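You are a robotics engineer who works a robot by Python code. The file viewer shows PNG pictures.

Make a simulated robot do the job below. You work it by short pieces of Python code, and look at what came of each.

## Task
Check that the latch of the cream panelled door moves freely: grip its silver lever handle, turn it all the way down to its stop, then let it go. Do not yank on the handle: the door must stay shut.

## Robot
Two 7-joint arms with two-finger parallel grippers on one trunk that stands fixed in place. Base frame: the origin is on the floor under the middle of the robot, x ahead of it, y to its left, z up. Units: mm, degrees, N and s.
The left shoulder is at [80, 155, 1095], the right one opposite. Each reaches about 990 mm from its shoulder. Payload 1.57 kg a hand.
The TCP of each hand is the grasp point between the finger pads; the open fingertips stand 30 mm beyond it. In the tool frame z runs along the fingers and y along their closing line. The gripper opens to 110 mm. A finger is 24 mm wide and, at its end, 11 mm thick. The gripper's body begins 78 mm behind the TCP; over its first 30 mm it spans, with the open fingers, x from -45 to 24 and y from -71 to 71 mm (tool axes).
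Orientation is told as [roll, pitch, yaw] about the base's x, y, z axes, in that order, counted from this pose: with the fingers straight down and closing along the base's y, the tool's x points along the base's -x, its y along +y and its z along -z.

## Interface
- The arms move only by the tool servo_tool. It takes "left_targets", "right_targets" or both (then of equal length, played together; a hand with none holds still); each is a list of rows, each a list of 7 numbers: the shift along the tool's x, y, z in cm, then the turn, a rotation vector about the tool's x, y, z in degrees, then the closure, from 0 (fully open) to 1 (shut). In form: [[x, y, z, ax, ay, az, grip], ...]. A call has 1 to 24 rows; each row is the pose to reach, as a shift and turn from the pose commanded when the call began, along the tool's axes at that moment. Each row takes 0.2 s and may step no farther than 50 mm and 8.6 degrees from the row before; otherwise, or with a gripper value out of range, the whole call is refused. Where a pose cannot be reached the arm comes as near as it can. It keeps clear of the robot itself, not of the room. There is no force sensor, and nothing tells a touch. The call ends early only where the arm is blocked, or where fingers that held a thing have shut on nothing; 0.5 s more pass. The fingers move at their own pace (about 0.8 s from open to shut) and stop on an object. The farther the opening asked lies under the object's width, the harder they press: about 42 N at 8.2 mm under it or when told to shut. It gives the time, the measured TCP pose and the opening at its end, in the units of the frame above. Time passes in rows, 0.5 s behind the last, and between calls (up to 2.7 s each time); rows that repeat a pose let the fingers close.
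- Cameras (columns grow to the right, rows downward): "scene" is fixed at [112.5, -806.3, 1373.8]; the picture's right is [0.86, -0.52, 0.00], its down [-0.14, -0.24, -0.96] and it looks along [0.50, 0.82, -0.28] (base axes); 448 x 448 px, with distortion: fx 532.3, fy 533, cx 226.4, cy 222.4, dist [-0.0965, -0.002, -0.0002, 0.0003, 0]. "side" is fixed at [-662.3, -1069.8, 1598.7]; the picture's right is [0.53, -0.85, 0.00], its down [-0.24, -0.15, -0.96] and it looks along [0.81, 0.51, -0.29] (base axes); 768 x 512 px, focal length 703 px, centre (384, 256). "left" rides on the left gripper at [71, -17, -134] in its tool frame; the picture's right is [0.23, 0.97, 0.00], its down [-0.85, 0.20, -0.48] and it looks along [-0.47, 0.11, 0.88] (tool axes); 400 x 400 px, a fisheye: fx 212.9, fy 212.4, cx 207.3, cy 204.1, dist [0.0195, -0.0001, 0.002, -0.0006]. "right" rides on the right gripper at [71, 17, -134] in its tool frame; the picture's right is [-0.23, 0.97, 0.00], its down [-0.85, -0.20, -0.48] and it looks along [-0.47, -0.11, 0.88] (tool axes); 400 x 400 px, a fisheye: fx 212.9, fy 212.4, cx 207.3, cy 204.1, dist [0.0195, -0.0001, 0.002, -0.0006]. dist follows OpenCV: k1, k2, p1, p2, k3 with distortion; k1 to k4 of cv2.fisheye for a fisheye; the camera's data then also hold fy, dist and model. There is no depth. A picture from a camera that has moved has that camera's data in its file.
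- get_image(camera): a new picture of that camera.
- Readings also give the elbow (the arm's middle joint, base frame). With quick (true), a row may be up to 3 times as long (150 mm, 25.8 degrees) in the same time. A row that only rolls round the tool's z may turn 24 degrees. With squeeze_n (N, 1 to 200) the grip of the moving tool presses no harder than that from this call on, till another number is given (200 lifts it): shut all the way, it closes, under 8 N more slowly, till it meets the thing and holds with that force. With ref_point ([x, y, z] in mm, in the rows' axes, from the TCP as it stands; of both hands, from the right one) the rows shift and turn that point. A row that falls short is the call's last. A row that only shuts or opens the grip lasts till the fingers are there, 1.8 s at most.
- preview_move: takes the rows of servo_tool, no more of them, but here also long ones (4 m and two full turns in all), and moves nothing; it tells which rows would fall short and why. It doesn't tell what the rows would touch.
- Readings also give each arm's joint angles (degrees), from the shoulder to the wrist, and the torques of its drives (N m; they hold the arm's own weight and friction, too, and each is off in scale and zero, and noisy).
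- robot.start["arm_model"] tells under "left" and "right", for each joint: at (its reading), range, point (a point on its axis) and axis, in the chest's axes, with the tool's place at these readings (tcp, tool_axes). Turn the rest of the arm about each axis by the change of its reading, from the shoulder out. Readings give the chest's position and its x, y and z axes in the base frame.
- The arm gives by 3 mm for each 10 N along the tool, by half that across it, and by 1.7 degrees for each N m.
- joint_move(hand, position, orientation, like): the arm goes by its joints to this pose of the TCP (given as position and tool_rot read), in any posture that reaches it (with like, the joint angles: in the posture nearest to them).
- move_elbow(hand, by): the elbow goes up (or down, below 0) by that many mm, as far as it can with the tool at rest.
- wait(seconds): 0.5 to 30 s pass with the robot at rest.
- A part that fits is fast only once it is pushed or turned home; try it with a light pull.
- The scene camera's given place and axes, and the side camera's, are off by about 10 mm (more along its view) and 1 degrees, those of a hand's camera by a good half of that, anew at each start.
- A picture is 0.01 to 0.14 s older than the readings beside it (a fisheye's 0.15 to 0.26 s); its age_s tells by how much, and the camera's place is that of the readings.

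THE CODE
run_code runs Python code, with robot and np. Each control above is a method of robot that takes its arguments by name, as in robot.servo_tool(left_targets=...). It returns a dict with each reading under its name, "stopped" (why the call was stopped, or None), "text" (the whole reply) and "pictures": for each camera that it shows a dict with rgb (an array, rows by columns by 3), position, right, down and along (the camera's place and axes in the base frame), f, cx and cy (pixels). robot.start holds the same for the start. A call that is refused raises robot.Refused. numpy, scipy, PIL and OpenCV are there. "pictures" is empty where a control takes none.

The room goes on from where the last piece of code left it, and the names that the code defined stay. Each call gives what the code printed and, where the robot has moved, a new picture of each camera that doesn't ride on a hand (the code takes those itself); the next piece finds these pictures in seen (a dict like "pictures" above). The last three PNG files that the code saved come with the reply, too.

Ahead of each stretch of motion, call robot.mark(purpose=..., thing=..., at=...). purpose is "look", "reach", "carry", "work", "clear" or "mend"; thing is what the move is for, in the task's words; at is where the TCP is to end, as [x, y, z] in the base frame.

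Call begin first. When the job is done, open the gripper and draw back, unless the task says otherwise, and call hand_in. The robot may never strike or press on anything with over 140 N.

Request:
begin()

```text
The code runs in /workdir/runs/start0.
time: 0.0
left_position: [351.5, 48.5, 1174.4]
left_tool_rot: [0.0, 0.0, 0.0]
left_gripper_width: 110.0
left_joint angles: [-19.8, -9.7, 9.0, 120.9, -6.9, 73.1, 30.8]
left_joint torques: [-0.74, -5.38, 1.29, -8.7, 0.01, 0.01, -0.01]
left_elbow: [52.8, 220.6, 1477.8]
right_position: [475.8, -496.5, 1164.4]
right_tool_rot: [-0.1, 0.1, 0.0]
right_gripper_width: 110.0
right_joint angles: [43.6, 14.8, 9.7, 82.7, -10.2, 77.7, -32.6]
right_joint torques: [-1.91, -18.71, 0.9, -7.82, -0.01, -0.12, -0.1]
right_elbow: [182.2, -300.9, 1445.1]
chest position: [82.9, -0.4, 1095.6]
chest axes: [[1.0, 0.0, -0.0022], [0.0, 1.0, 0.0008], [0.0022, -0.0008, 1.0]]
at 0 s; pictures: scene, side
```

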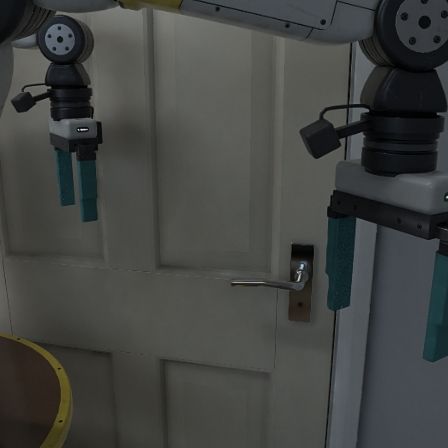

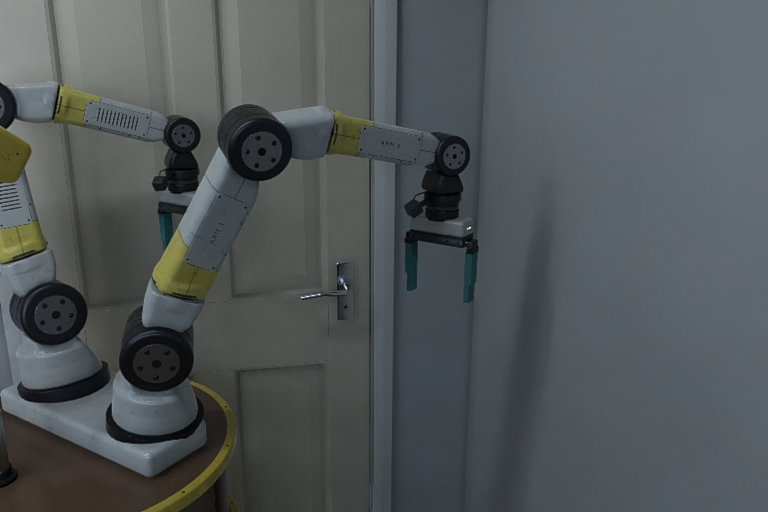

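```python
from PIL import Image
import cv2, json
print(robot.start.keys())
print(robot.start['arm_model'])
P=robot.start['pictures']
for k,v in P.items():
    print(k,{a:b for a,b in v.items() if a!='rgb'})
def crop(p,box,s,name):
    im=Image.fromarray(np.asarray(p['rgb']).astype(np.uint8)).crop(box)
    im=im.resize((im.width*s,im.height*s),Image.BICUBIC); im.save(name)
crop(P['scene'],(220,230,340,340),8,'a.png')
crop(P['side'],(290,250,380,330),10,'b.png')
L=robot.get_image(camera='left'); R=robot.get_image(camera='right')
print(L.keys())
Image.fromarray(np.hstack([L['pictures']['left']['rgb'],R['pictures']['right']['rgb']])).resize((1600,800)).save('c.png')
```

```text
dict_keys(['stopped', 'text', 'time', 'left_position', 'left_tool_rot', 'left_gripper_width', 'left_joint angles', 'left_joint torques', 'left_elbow', 'right_position', 'right_tool_rot', 'right_gripper_width', 'right_joint angles', 'right_joint torques', 'right_elbow', 'chest position', 'chest axes', 'pictures', 'arm_model'])
{'left': {'at': [-19.77, -9.66, 8.97, 120.95, -6.88, 73.06, 30.81], 'range': [[-129.0, 129.0], [-84.0, 118.0], [-147.0, 147.0], [2.0, 147.0], [-164.0, 164.0], [-115.0, 115.0], [-172.0, 172.0]], 'point': [[-2.1, 131.9, -147.9], [-2.4, 155.9, 0.2], [-21.2, 181.0, 113.6], [-31.9, 222.7, 387.4], [71.5, 166.4, 392.0], [266.0, 50.5, 323.8], [266.2, 50.4, 253.8]], 'axis': [[-0.0022, 0.1601, 0.9871], [0.3385, 0.9289, -0.1499], [0.16, -0.2139, -0.9637], [0.4789, 0.8705, -0.1137], [-0.8226, 0.4902, 0.2882], [0.5122, 0.8589, 0.0011], [-0.0034, 0.0008, 1.0]], 'slides': [False, False, False, False, False, False, False], 'tcp': [266.8, 50.3, 80.8], 'tool_axes': [[-1.0, 0.0, -0.0034], [0.0, 1.0, -0.0008], [0.0034, -0.0008, -1.0]]}, 'right': {'at': [43.59, 14.77, 9.68, 82.65, -10.22, 77.68, -32.59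], 'range': [[-129.0, 129.0], [-84.0, 118.0], [-147.0, 147.0], [2.0, 147.0], [-164.0, 164.0], [-115.0, 115.0], [-172.0, 172.0]], 'point': [[-2.1, -130.3, -147.7], [-2.4, -154.1, 0.4], [19.1, -192.6, 109.5], [100.3, -301.1, 351.3], [195.0, -369.8, 365.0], [389.8, -494.4, 315.3], [390.1, -494.4, 245.3]], 'axis': [[0.0022, 0.1585, -0.9873], [0.6892, 0.7152, 0.1163], [0.1827, -0.3269, 0.9272], [0.5615, 0.8089, 0.1745], [0.8238, -0.5266, -0.21], [0.5388, 0.8424, 0.0011], [0.0034, -0.0008, -1.0]], 'slides': [False, False, False, False, False, False, False], 'tcp': [390.7, -494.6, 72.3], 'tool_axes': [[-1.0, 0.0002, -0.0034], [0.0002, 1.0, -0.0008], [0.0034, -0.0008, -1.0]]}}
scene {'position': array([ 112.5, -806.3, 1373.8]), 'right': array([ 0.8568, -0.5157,  0.    ]), 'down': array([-0.1441, -0.2394, -0.9602]), 'along': array([ 0.4952,  0.8226, -0.2794]), 'f': 532.3, 'cx': 226.4, 'cy': 222.4, 'fy': 533.0, 'dist': array([-0.0965, -0.002 , -0.0002,  0.0003,  0.    ]), 'model': 'radial', 'age_s': 0.11}
right {'position': array([ 406. , -481.8, 1298.6]), 'right': array([0.2279, 0.9737, 0.001 ]), 'down': array([ 0.8559, -0.2008,  0.4767]), 'along': array([ 0.4644, -0.1077, -0.879 ]), 'f': 212.9, 'cx': 207.3, 'cy': 204.1, 'fy': 212.4, 'dist': array([ 0.0195, -0.0001,  0.002 , -0.0006]), 'model': 'fisheye', 'age_s': 0.209}
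left {'position': array([ 280. ,   31.1, 1308.9]), 'right': array([-0.227 ,  0.9739,  0.0013]), 'down': array([0.8556, 0.1988, 0.4779]), 'along': array([ 0.4652,  0.1096, -0.8783]), 'f': 212.9, 'cx': 207.3, 'cy': 204.1, 'fy': 212.4, 'dist': array([ 0.0195, -0.0001,  0.002 , -0.0006]), 'model': 'fisheye', 'age_s': 0.224}
side {'position': array([ -662.3, -1069.8,  1598.7]), 'right': array([ 0.5276, -0.8495,  0.    ]), 'down': array([-0.2431, -0.151 , -0.9582]), 'along': array([ 0.8139,  0.5055, -0.2862]), 'f': 703.4, 'cx': 384.0, 'cy': 256.0, 'age_s': 0.104}
dict_keys(['stopped', 'text', 'taken', 'pictures'])
at 0 s; pictures: a.png, b.png, c.png
```

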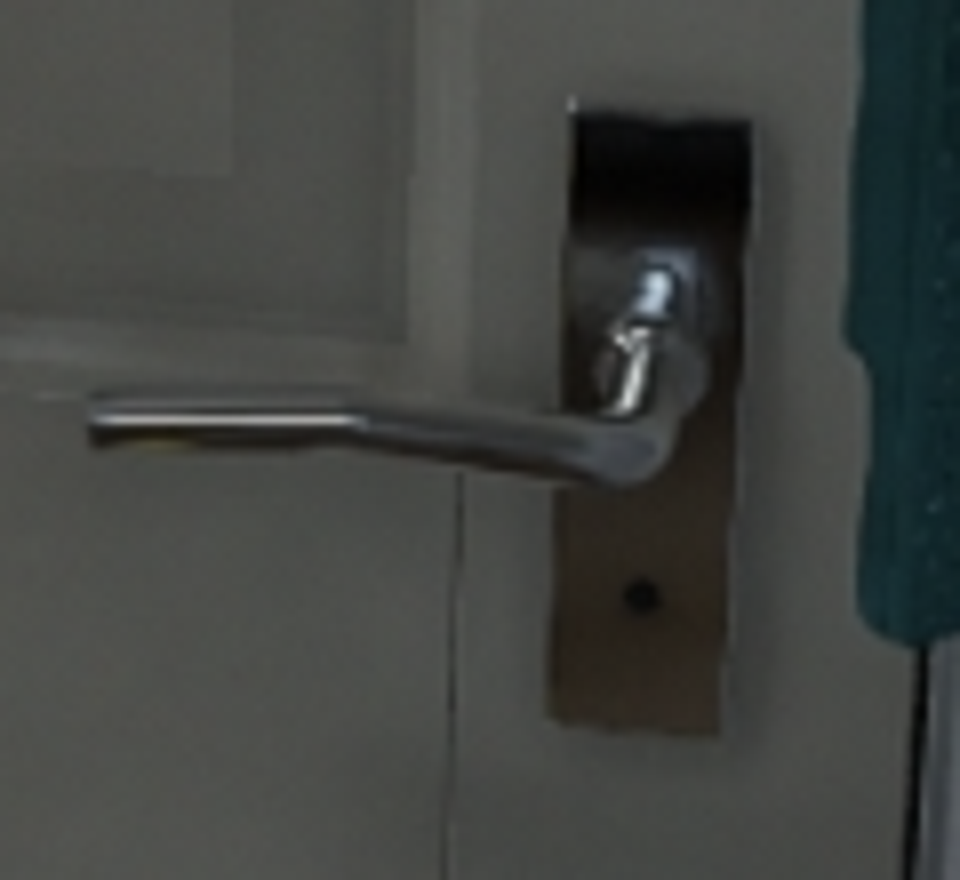

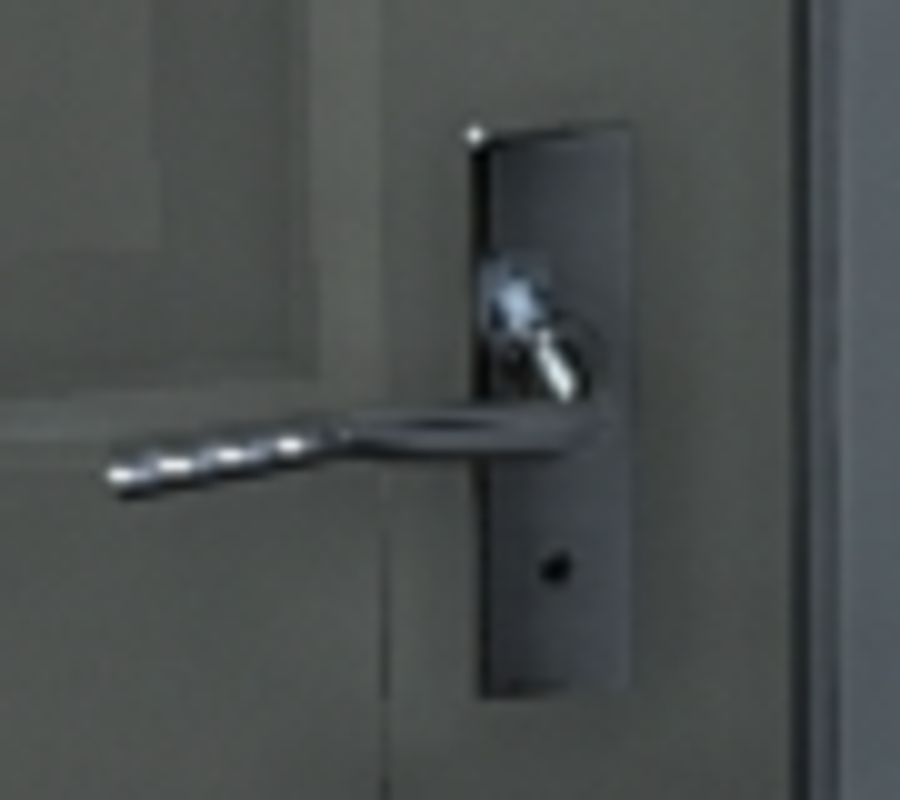

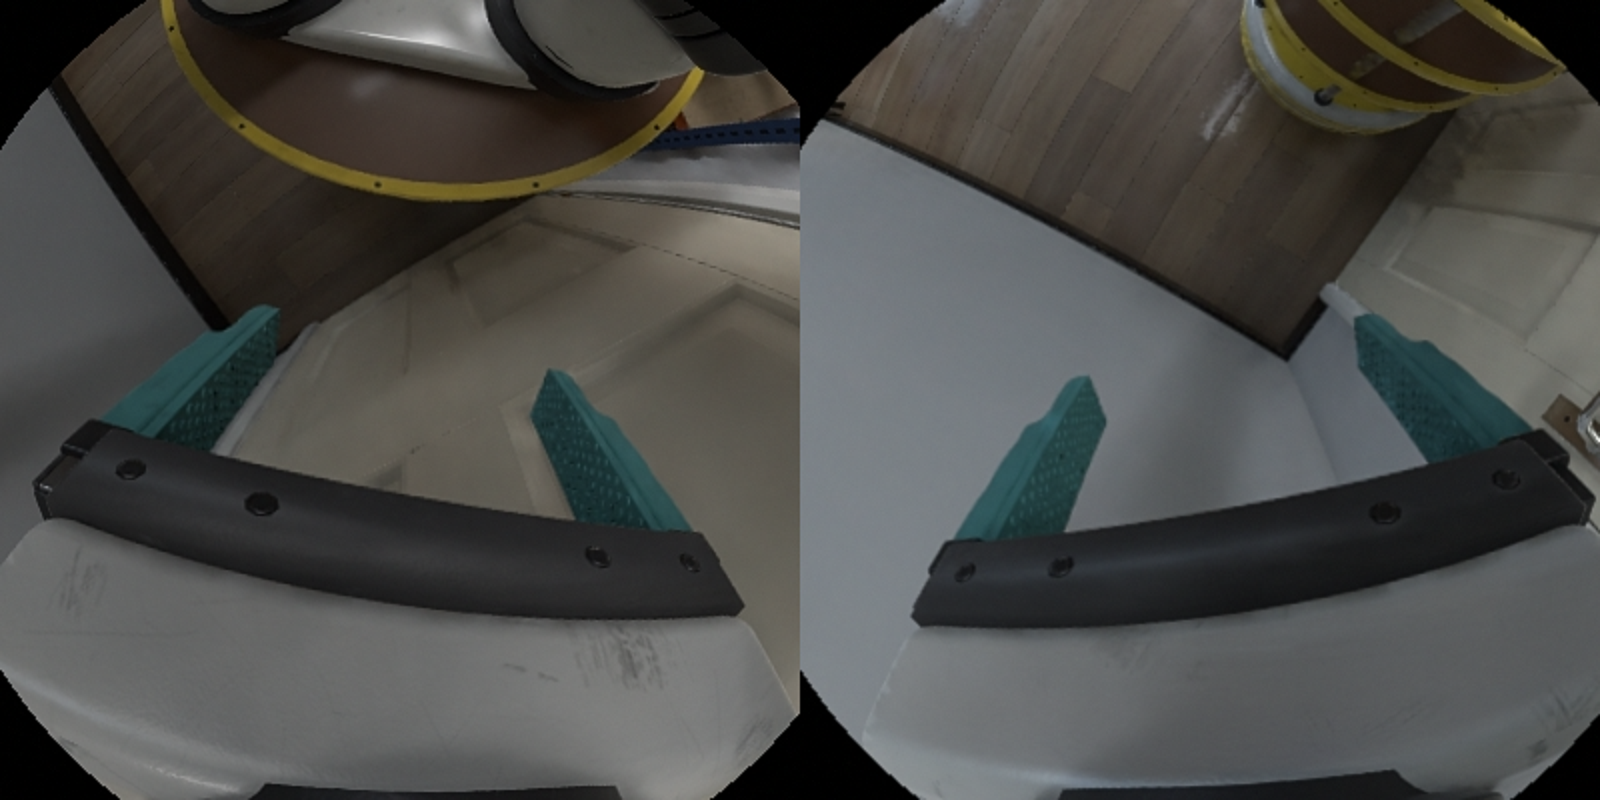

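```python
def ray(p,u,v):
    f=p['f']; fy=p.get('fy',f)
    K=np.array([[f,0,p['cx']],[0,fy,p['cy']],[0,0,1.]])
    pt=np.array([[[u,v]]],float)
    m=p.get('model')
    if m=='fisheye': n=cv2.fisheye.undistortPoints(pt,K,np.array(p['dist'],float))[0,0]
    elif m=='radial': n=cv2.undistortPoints(pt,K,np.array(p['dist'],float))[0,0]
    else: n=np.array([(u-p['cx'])/f,(v-p['cy'])/f])
    d=n[0]*np.array(p['right'])+n[1]*np.array(p['down'])+np.array(p['along'])
    return np.array(p['position'],float), d/np.linalg.norm(d)
def proj(p,X):
    X=np.array(X,float)-p['position']
    c=np.array([X@p['right'],X@p['down'],X@p['along']])
    f=p['f']; fy=p.get('fy',f)
    K=np.array([[f,0,p['cx']],[0,fy,p['cy']],[0,0,1.]])
    m=p.get('model')
    if m=='fisheye':
        r=np.hypot(c[0],c[1]); th=np.arctan2(r,c[2]); k=p['dist']
        td=th*(1+k[0]*th**2+k[1]*th**4+k[2]*th**6+k[3]*th**8)
        return np.array([f*td*c[0]/r+p['cx'],fy*td*c[1]/r+p['cy']])
    d=np.array(p['dist'],float) if m=='radial' else np.zeros(5)
    return cv2.projectPoints(c[None],np.zeros(3),np.zeros(3),K,d)[0][0,0]
def tri(rs):
    A=np.zeros((3,3));b=np.zeros(3)
    for o,d in rs:
        M=np.eye(3)-np.outer(d,d);A+=M;b+=M@o
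    X=np.linalg.solve(A,b)
    return X,[round(float(np.linalg.norm(np.cross(X-o,d))),1) for o,d in rs]
sc=P['scene'];sd=P['side']
def A(x,y): return (220+(x+.5)/8-.5,230+(y+.5)/8-.5)
def B(x,y): return (290+(x+.5)/10-.5,250+(y+.5)/10-.5)
pts={'tip':(A(92,420),B(112,477)),'bend':(A(355,420),B(340,436)),'elbow':(A(625,450),B(570,428)),'key':(A(642,595),B(556,568)),
'TL':(A(573,108),B(476,136)),'TR':(A(753,120),B(632,122)),'BL':(A(550,718),B(480,698)),'BR':(A(722,736),B(632,690)),'root':(A(655,372),B(548,355))}
np.set_printoptions(precision=1,suppress=True)
for k,(a,b) in pts.items():
    print(k,tri([ray(sc,*a),ray(sd,*b)]))
crop(sc,(0,0,448,448),3,'a.png');crop(sd,(0,0,768,512),2,'b.png')
crop(P['right'],(300,150,400,270),8,'c.png')
```

```text
tip (array([ 555.5,  -84.9, 1027.4]), [5.8, 5.8])
bend (array([ 600.5, -118.3, 1029.9]), [6.2, 6.2])
elbow (array([ 645.6, -153.4, 1025.3]), [5.8, 5.8])
key (array([ 668.8, -132.6,  977.9]), [5.8, 5.8])
TL (array([ 657.2, -117.9, 1089.6]), [6.0, 6.0])
TR (array([ 684.7, -144.8, 1090.1]), [6.2, 6.2])
BL (array([ 654.7, -119.1,  945.6]), [5.7, 5.7])
BR (array([ 683.3, -145. ,  944.1]), [5.2, 5.2])
root (array([ 674.7, -126.9, 1029.2]), [7.1, 7.1])
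at 0 s; pictures: a.png, b.png, c.png
```

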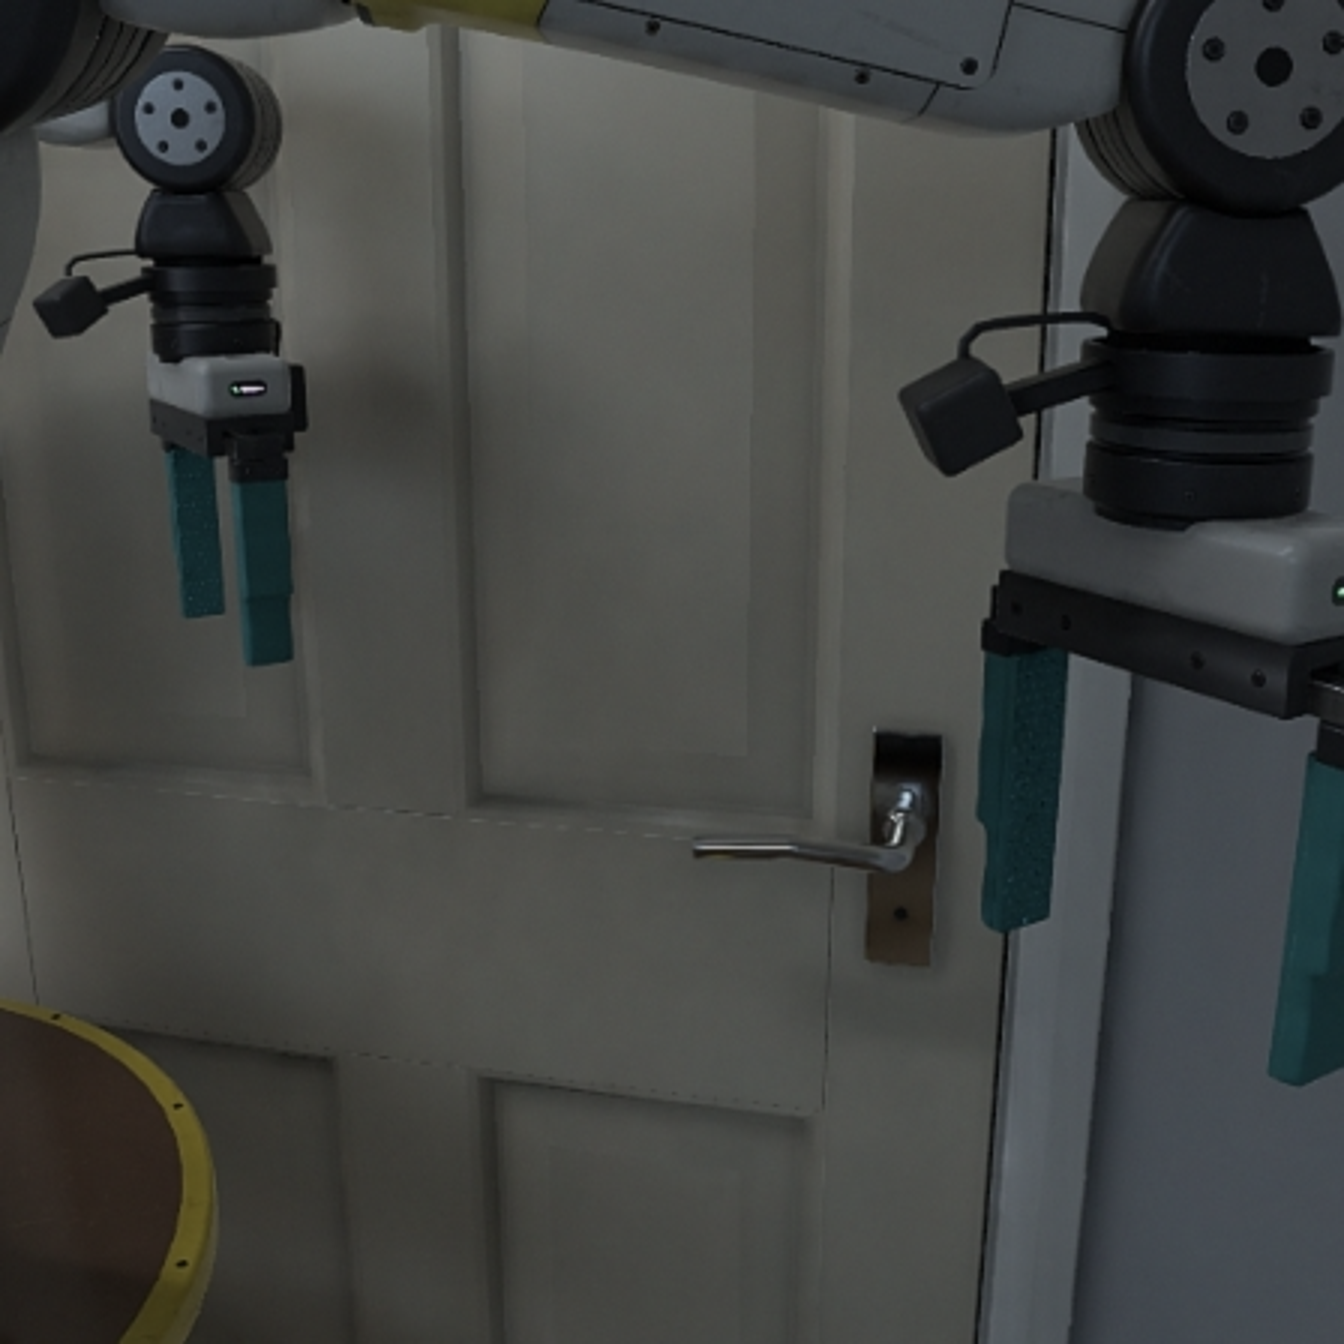

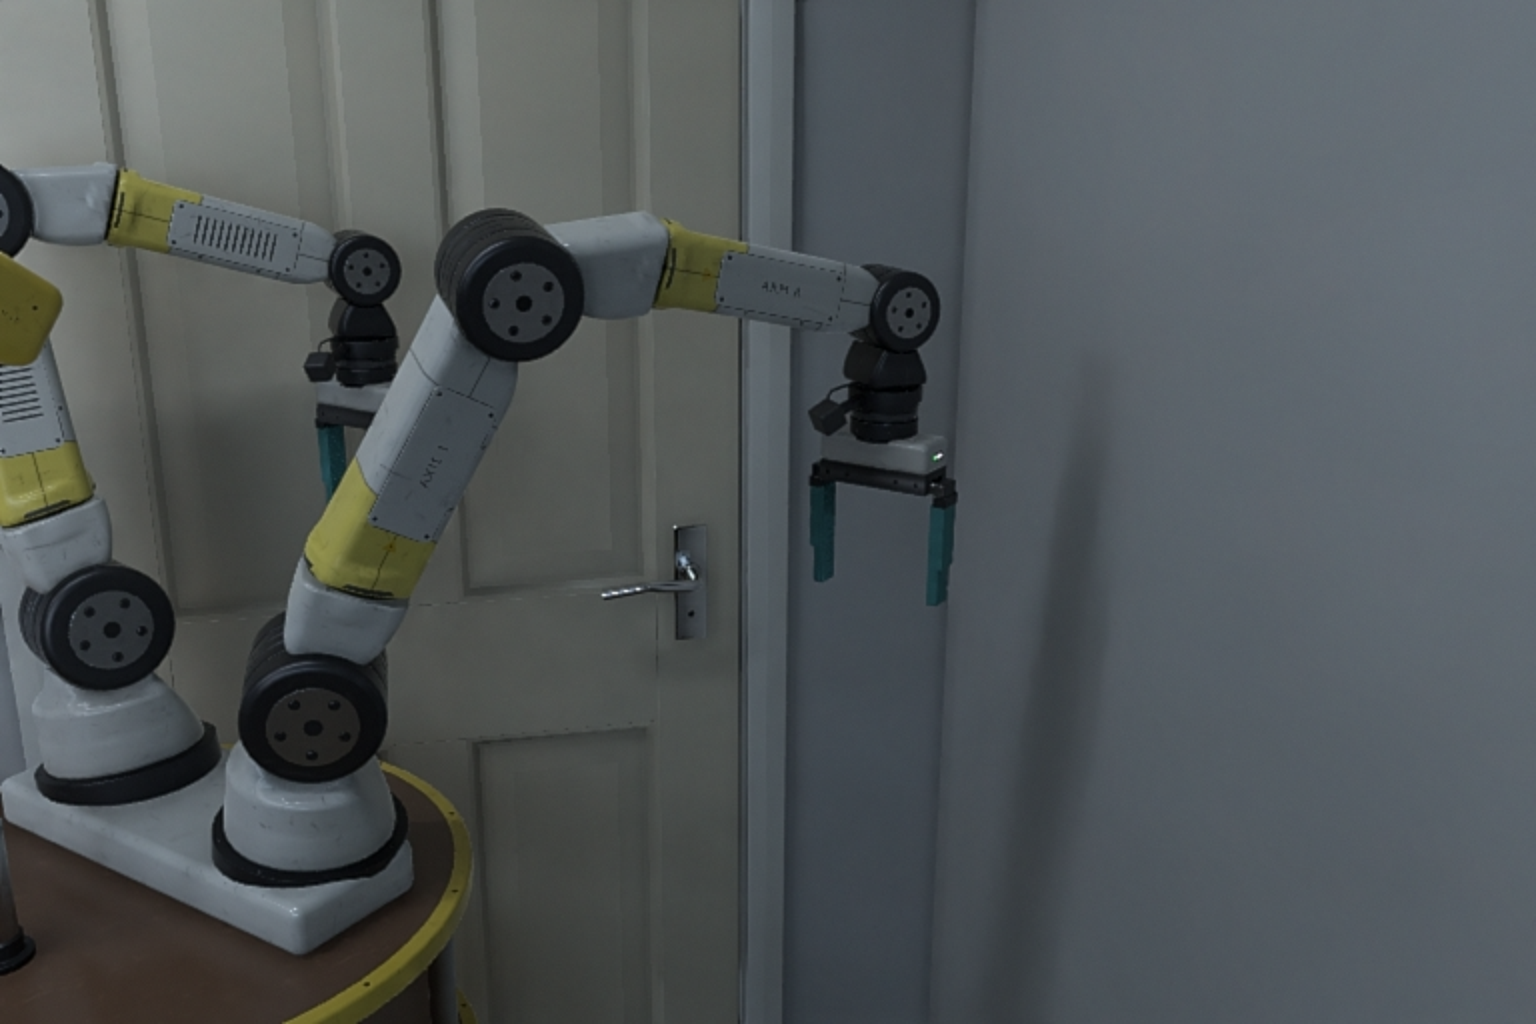

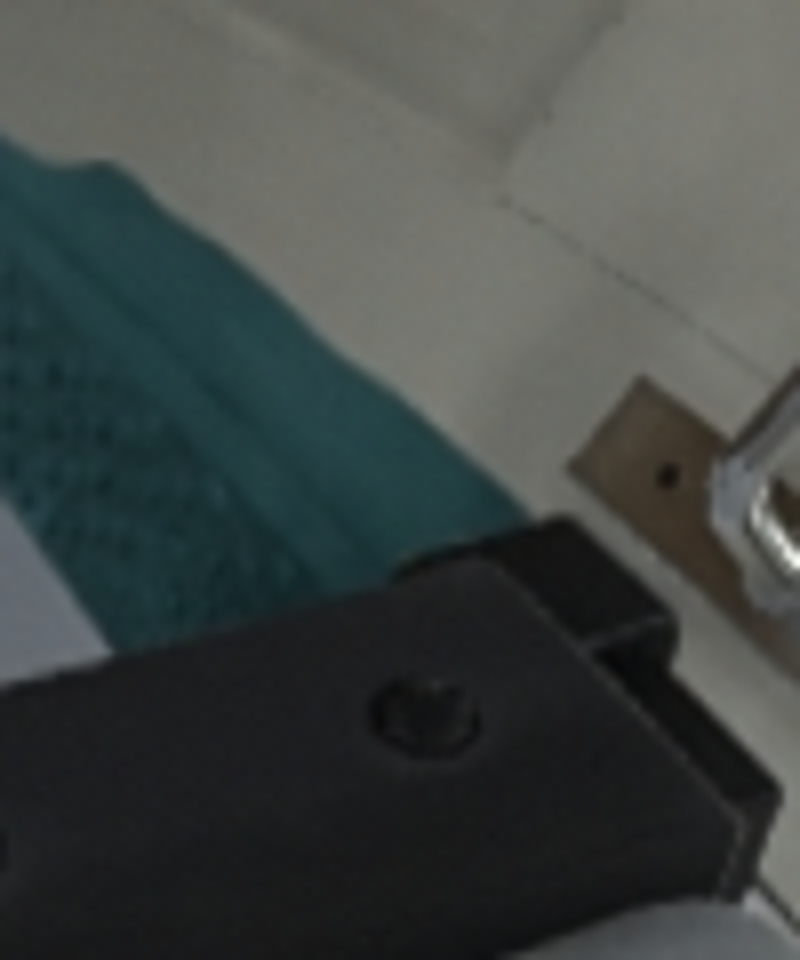

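```python
def S3(x,y): return ((x+.5)/3-.5,(y+.5)/3-.5)
def S2(x,y): return ((x+.5)/2-.5,(y+.5)/2-.5)
for k,(a,b) in {'lowTL':(S3(479,1070),S2(470,739)),'lowTR':(S3(825,1109),S2(657,720)),'upBL':(S3(469,815),S2(466,600)),'upBR':(S3(833,842),S2(657,584)),'inBR':(S3(747,756),S2(611,550)),'L_BL':(S3(12,778),S2(172,624))}.items():
    print(k,tri([ray(sc,*a),ray(sd,*b)]))
def onz(p,uv,z):
    o,d=ray(p,*uv); return o+d*(z-o[2])/d[2]
rr=P['right'];ll=P['left']
print('door floor R',[onz(rr,S2(x-800,y),5) for x,y in [(1345,285),(1400,205),(1455,115)]])
print('wall floor R',[onz(rr,S2(x-800,y),0) for x,y in [(850,115),(1100,240),(1286,345)]])
print('door floor L',[onz(ll,S2(x,y),5) for x,y in [(330,318),(430,255),(530,198)]])
from scipy.spatial.transform import Rotation as Rot
R0=np.diag([-1.,1,-1])
def Rof(rpy): return Rot.from_euler('xyz',rpy,degrees=True).as_matrix()@R0
for h in ('left','right'):
    p=np.array(robot.start[h+'_position']);Rm=Rof(robot.start[h+'_tool_rot'])
    for s in (1,-1):
        X=p+Rm@np.array([0,s*60.5,30]); print(h,s,(proj(sc,X)+.5)*3,(proj(sd,X)+.5)*2)
def C(x,y): return (300+(x+.5)/8-.5,150+(y+.5)/8-.5)
for k,c in {'key':C(668,476),'BL':C(641,375),'BR':C(567,466)}.items():
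    print(k,tri([ray(sc,*pts[k][0]),ray(sd,*pts[k][1]),ray(rr,*c)]))
for cam,name,S,l in ((sc,'sc',S3,[(12,778),(469,815),(833,842)]),(sd,'sd',S2,[(172,624),(466,600),(657,584)])):
    q=[onz(cam,S(*a),1010) for a in l]; d=q[0]-q[2]; print(name,q,np.degrees(np.arctan2(d[1],d[0])))
```

```text
lowTL (array([480.1,  66.4, 832.2]), [8.2, 8.2])
lowTR (array([643. , -97.5, 835.6]), [6.4, 6.4])
upBL (array([ 479.5,   59.6, 1015.2]), [7.4, 7.4])
upBR (array([ 641. , -102. , 1018.4]), [5.9, 5.9])
inBR (array([ 610.6,  -55.9, 1063.1]), [5.3, 5.3])
L_BL (array([ 240.4,  279.3, 1016.6]), [9.2, 9.2])
door floor R [array([ 751.5, -142.5,    5. ]), array([524.5,  75.1,   5. ]), array([248. , 320.7,   5. ])]
wall floor R [array([ -370.6, -1638. ,     0. ]), array([ 443.3, -848.1,    0. ]), array([ 914.5, -362.2,    0. ])]
door floor L [array([ 709.7, -146.6,    5. ]), array([444.8, 117.4,   5. ]), array([193.9, 365. ,   5. ])]
left 1 [228.2 612.2] [345.9 522.8]
left -1 [291.7 660.5] [425.6 540.5]
right 1 [1026.7  924.9] [832.3 587.1]
right -1 [1312.2 1076.1] [944.9 609.8]
key (array([ 680. , -127. ,  971.9]), [6.2, 7.7, 7.1])
BL (array([ 666.6, -112.9,  938.7]), [6.2, 7.9, 7.5])
BR (array([ 692.4, -141. ,  939.2]), [5.3, 6.9, 6.2])
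sc [array([ 238.3,  270.3, 1010. ]), array([ 476.8,   53.2, 1010. ]), array([ 644.6,  -98.5, 1010. ])] 137.77536437410907
sd [array([ 265.8,  318. , 1010. ]), array([ 504.4,   85.8, 1010. ]), array([ 673.2,  -76.3, 1010. ])] 135.93057638799598
at 0 s; pictures: none, as the robot has not moved
```

```python
from scipy.optimize import least_squares
def adj(p,w,t=np.zeros(3)):
    q=dict(p);M=Rot.from_rotvec(np.radians(w)).as_matrix()
    for k in('right','down','along'): q[k]=M@np.array(p[k])
    q['position']=np.array(p['position'])+t
    return q
def tip(h,s):
    return np.array(robot.start[h+'_position'])+Rof(robot.start[h+'_tool_rot'])@np.array([0,s*60.5,30])
known=[(0,tip('left',1),S3(205,615)),(0,tip('left',-1),S3(269,662)),(0,tip('right',1),S3(1016,923)),(0,tip('right',-1),S3(1308,1074)),(1,tip('right',1),S2(823,579)),(1,tip('right',-1),S2(937,602))]
extra={'lowTL':(S3(479,1070),S2(470,739)),'lowTR':(S3(825,1109),S2(657,720)),'upBL':(S3(469,815),S2(466,600)),'upBR':(S3(833,842),S2(657,584)),'L_BL':(S3(12,778),S2(172,624))}
allp={**pts,**extra}
third={'key':C(668,476),'BL':C(641,375),'BR':C(567,466)}
def cams(x): return [adj(sc,x[0:3],x[3:6]),adj(sd,x[6:9],x[9:12]),adj(rr,x[12:15],x[15:18])]
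def res(x,show=False):
    c=cams(x);r=[]
    for i,X,uv in known: r+=list((proj(c[i],X)-uv)/1.0)
    for k,(a,b) in allp.items():
        ob=[(c[0],a),(c[1],b)]+([(c[2],third[k])] if k in third else [])
        X,_=tri([ray(p,*uv) for p,uv in ob])
        if show: print(k,X,_)
        for p,uv in ob: r+=list((proj(p,X)-uv)/0.7)
    r+=list(x/np.array([.6]*3+[8]*3+[.6]*3+[8]*3+[.4]*3+[4]*3))
    return np.array(r)
s=least_squares(res,np.zeros(18));print(s.x,s.cost);res(s.x,True)
sc2,sd2,rr2=cams(s.x)
yaw=np.radians(46)
n=np.array([np.cos(yaw),np.sin(yaw),0]);u=np.array([-n[1],n[0],0]);up=np.array([0,0,1.])
Rg=np.column_stack([u,up,n])
def row(p0,Rc,p,Rt,g):
    return list(Rc.T@(p-p0)/10)+list(np.degrees(Rot.from_matrix(Rc.T@Rt).as_rotvec()))+[g]
p0=np.array(robot.start['right_position']);Rc=Rof(robot.start['right_tool_rot'])
piv=np.array([655,-153,1022.]);G=piv+u*80
rows=[row(p0,Rc,G-n*140,Rg,.4),row(p0,Rc,G-n*10,Rg,.4)]
for a in (20,40,60):
    M=Rot.from_rotvec(-n*np.radians(a)).as_matrix()
    rows.append(row(p0,Rc,piv+M@(G-n*10-piv),M@Rg,.4)); print(piv+M@(G-n*10-piv))
pv=robot.preview_move(right_targets=rows);print(pv)
```

```text
[ 0.2 -0.  -0.9  0.6  6.1 -3.5 -0.5  0.1 -0.   3.5 -2.4 -1.4  0.   0.
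  0.  -0.5  0.1 -0. ] 4.097134784438163
tip [ 568.7  -82.9 1018.2] [0.5, 0.5]
bend [ 613.8 -116.7 1020.7] [0.1, 0.1]
elbow [ 659.4 -151.9 1015.9] [0.1, 0.1]
key [ 686.6 -127.9  966. ] [0.3, 0.3, 0.2]
TL [ 669.5 -117.9 1081.4] [0.1, 0.1]
TR [ 697.  -145.1 1081.9] [0.6, 0.6]
BL [ 672.9 -114.2  933. ] [0.6, 0.4, 0.4]
BR [ 700.3 -140.9  932.2] [0.8, 1.0, 0.8]
root [ 690.1 -124.4 1019.1] [1.1, 1.1]
lowTL [498.8  76.3 816.9] [0.3, 0.3]
lowTR [663.6 -89.8 819.7] [0.2, 0.2]
upBL [ 495.1   65.3 1004.5] [0.0, 0.0]
upBR [ 655.9  -99.5 1008.4] [0.2, 0.2]
L_BL [ 257.5  292.6 1003.9] [0.2, 0.2]
[ 594.  -108.   994.6]
[ 604.  -117.6  970.6]
[ 619.3 -132.4  952.7]
{'stopped': None, 'text': 'every row is in reach', 'every row is in reach': '', 'pictures': {}}
at 0 s; pictures: scene, side
```

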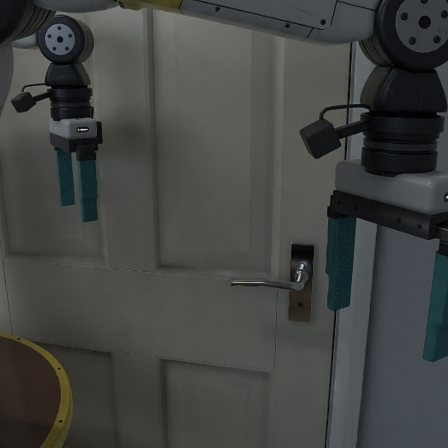

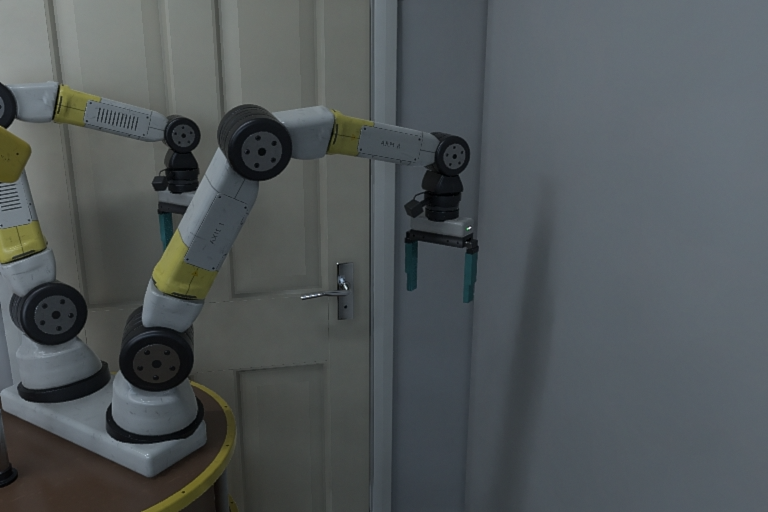

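```python
def ease(N,r=0.25):
    t=(np.arange(N)+.5)/N; v=np.minimum(1,np.minimum(t,1-t)/r); s=np.cumsum(v); return s/s[-1]
def path(p0,Rc,p1,R1,g0,g1,N):
    w=Rot.from_matrix(Rc.T@R1).as_rotvec()
    return [list(Rc.T@(p1-p0)*s/10)+list(np.degrees(w*s))+[float(g0+(g1-g0)*s)] for s in ease(N)]
G=np.array([596,-103,1019.])
pre=G-n*110
rows=path(p0,Rc,pre,Rg,0,.4,16)
print(robot.preview_move(right_targets=rows)['text'])
robot.mark(purpose='reach',thing='silver lever handle',at=[float(x) for x in pre])
r1=robot.servo_tool(right_targets=rows);print(r1['text'])
cmdp,cmdR=pre.copy(),Rg.copy()
h1=robot.get_image(camera='right')['pictures']['right']
crop(h1,(0,0,400,400),3,'a.png')
```

```text
every row is in reach
time: 4.3
left_position: [351.3, 48.2, 1174.6]
left_tool_rot: [0.1, 0.0, 0.0]
left_gripper_width: 110.0
left_joint angles: [-19.8, -9.6, 9.0, 120.9, -6.9, 73.2, 30.9]
left_joint torques: [-0.7, -5.64, 1.04, -8.8, 0.01, 0.01, -0.04]
left_elbow: [51.9, 218.7, 1483.7]
right_position: [517.3, -182.4, 1020.3]
right_tool_rot: [90.1, -0.2, -44.0]
right_gripper_width: 66.0
right_joint angles: [60.3, 38.1, 25.2, 137.5, 91.7, 68.0, -90.2]
right_joint torques: [-1.79, -18.11, 3.83, -0.02, -0.06, 1.25, -0.11]
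right_elbow: [228.7, -426.1, 1341.6]
right joints allow a turn about the tool's z of: [260.0, -80.0]
chest position: [82.9, -0.3, 1095.6]
chest axes: [[1.0, 0.0, -0.0022], [0.0, 1.0, 0.0008], [0.0022, -0.0008, 1.0]]
at 4 s; pictures: scene, side, a.png
```

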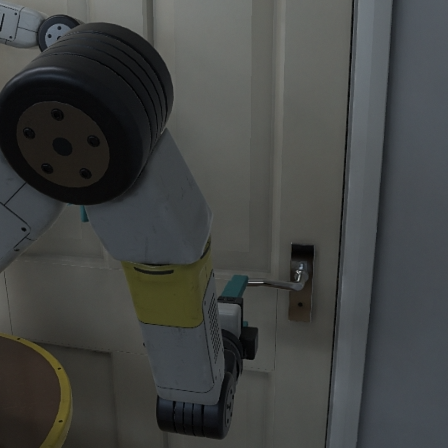

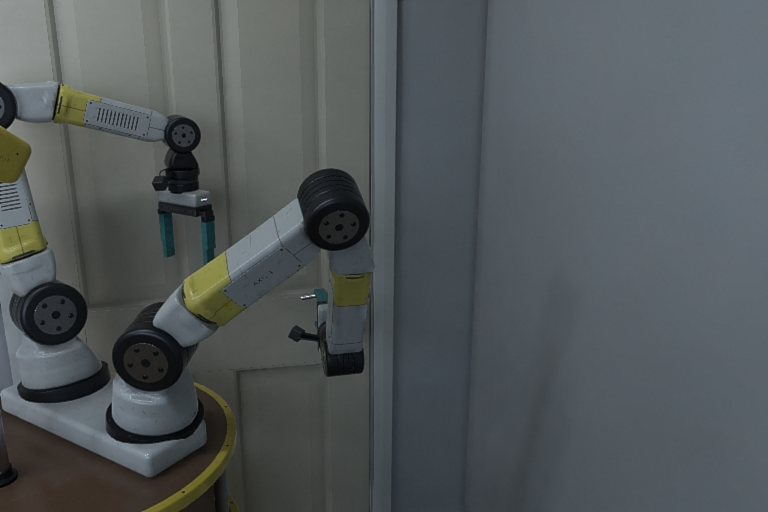

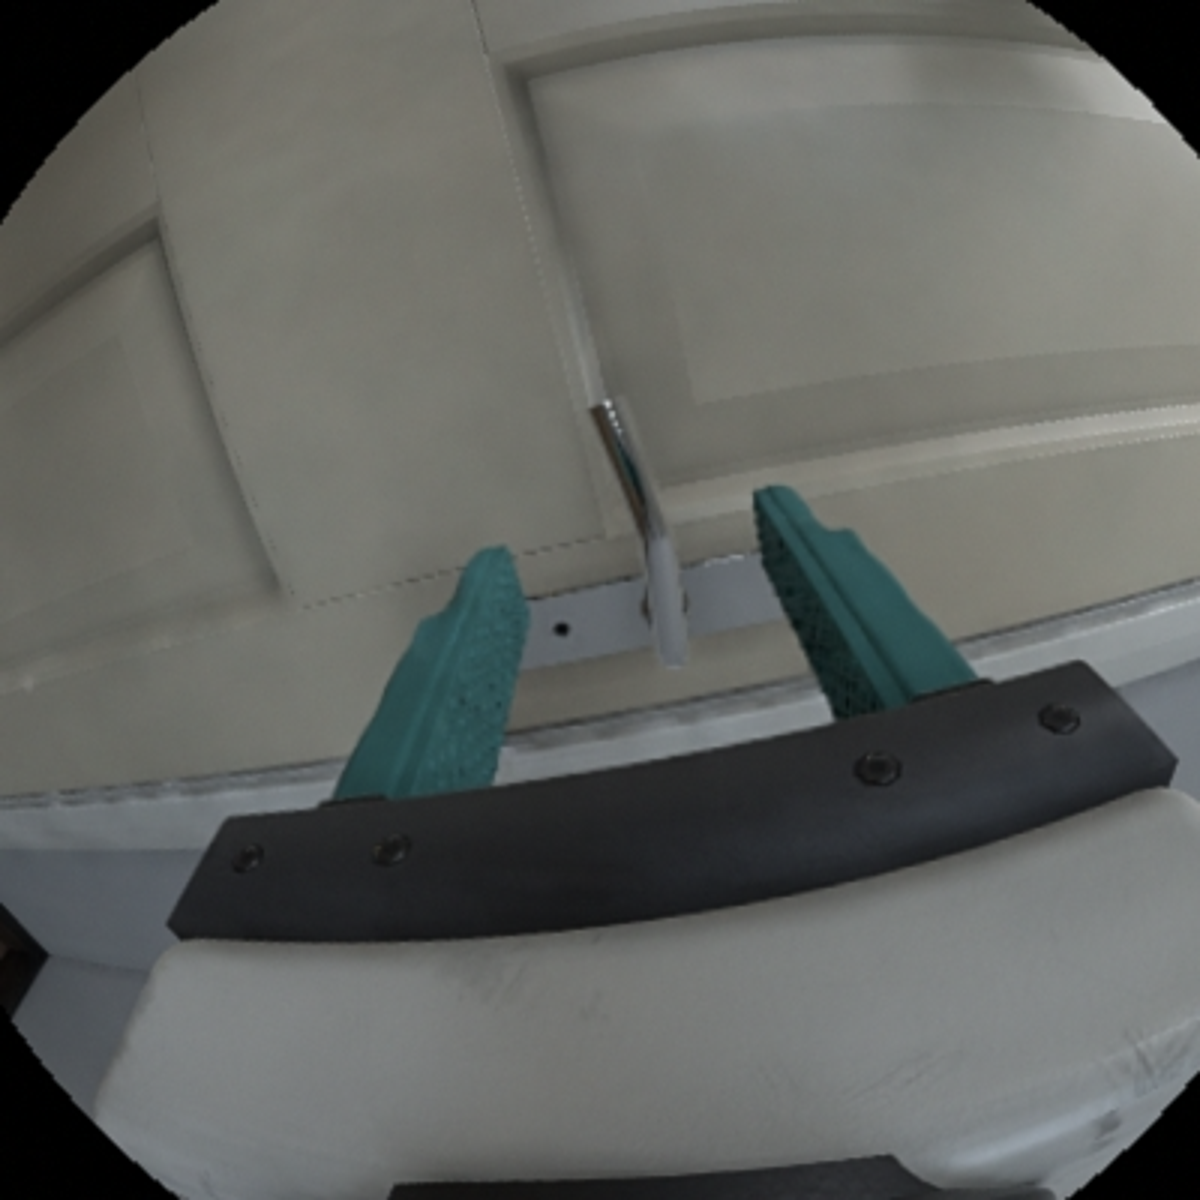

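```python
def avg(cam,k=5):
    ps=[robot.get_image(camera=cam)['pictures'][cam] for _ in range(k)]
    q=dict(ps[-1]);q['rgb']=np.mean([p['rgb'] for p in ps],0);return q
def cropg(p,box,s,name,g=1.5):
    q=dict(p);q['rgb']=np.clip(np.asarray(p['rgb'])*g,0,255);crop(q,box,s,name)
h1=avg('right');s1=avg('scene');d1=avg('side')
cropg(h1,(150,120,280,240),9,'a.png')
cropg(s1,(200,230,330,350),9,'b.png',2)
cropg(d1,(270,260,390,390),8,'c.png',2)
print({a:b for a,b in h1.items() if a!='rgb'})
for k,X in {'tip':[568.7,-82.9,1018.2],'bend':[613.8,-116.7,1020.7],'elbow':[659.4,-151.9,1015.9],'key':[686.6,-127.9,966]}.items(): print(k,(proj(h1,X)+.5)*3)
p1=np.array(r1['right_position']);R1=Rof(r1['right_tool_rot'])
for sg in(1,-1):
  for x in (12,-12): print(sg,x,(proj(h1,p1+R1@np.array([x,sg*33,30]))+.5-[150,120])*9)
for x in (12,-12): print((proj(sc2,p1+R1@np.array([x,44,30]))+.5-[200,230])*9,(proj(sd2,p1+R1@np.array([x,44,30]))+.5-[270,260])*8)
```

```text
{'position': array([ 373.7, -229.8, 1037.1]), 'right': array([ 0.2, -0.2,  1. ]), 'down': array([ 0.3, -0.9, -0.2]), 'along': array([ 0.9,  0.3, -0.1]), 'f': 212.9, 'cx': 207.3, 'cy': 204.1, 'fy': 212.4, 'dist': array([ 0., -0.,  0., -0.]), 'model': 'fisheye', 'age_s': 0.225}
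tip [595.7 406.4]
bend [634.2 532. ]
elbow [650.4 641.7]
key [555.8 629.2]
1 12 [835.7 417. ]
1 -12 [875.3 651. ]
-1 12 [137.1 570. ]
-1 -12 [212.1 787.7]
[308.2 405.5] [352.8 233.7]
[445.6 415.7] [437.1 226.9]
at 4 s; pictures: a.png, b.png, c.png
```

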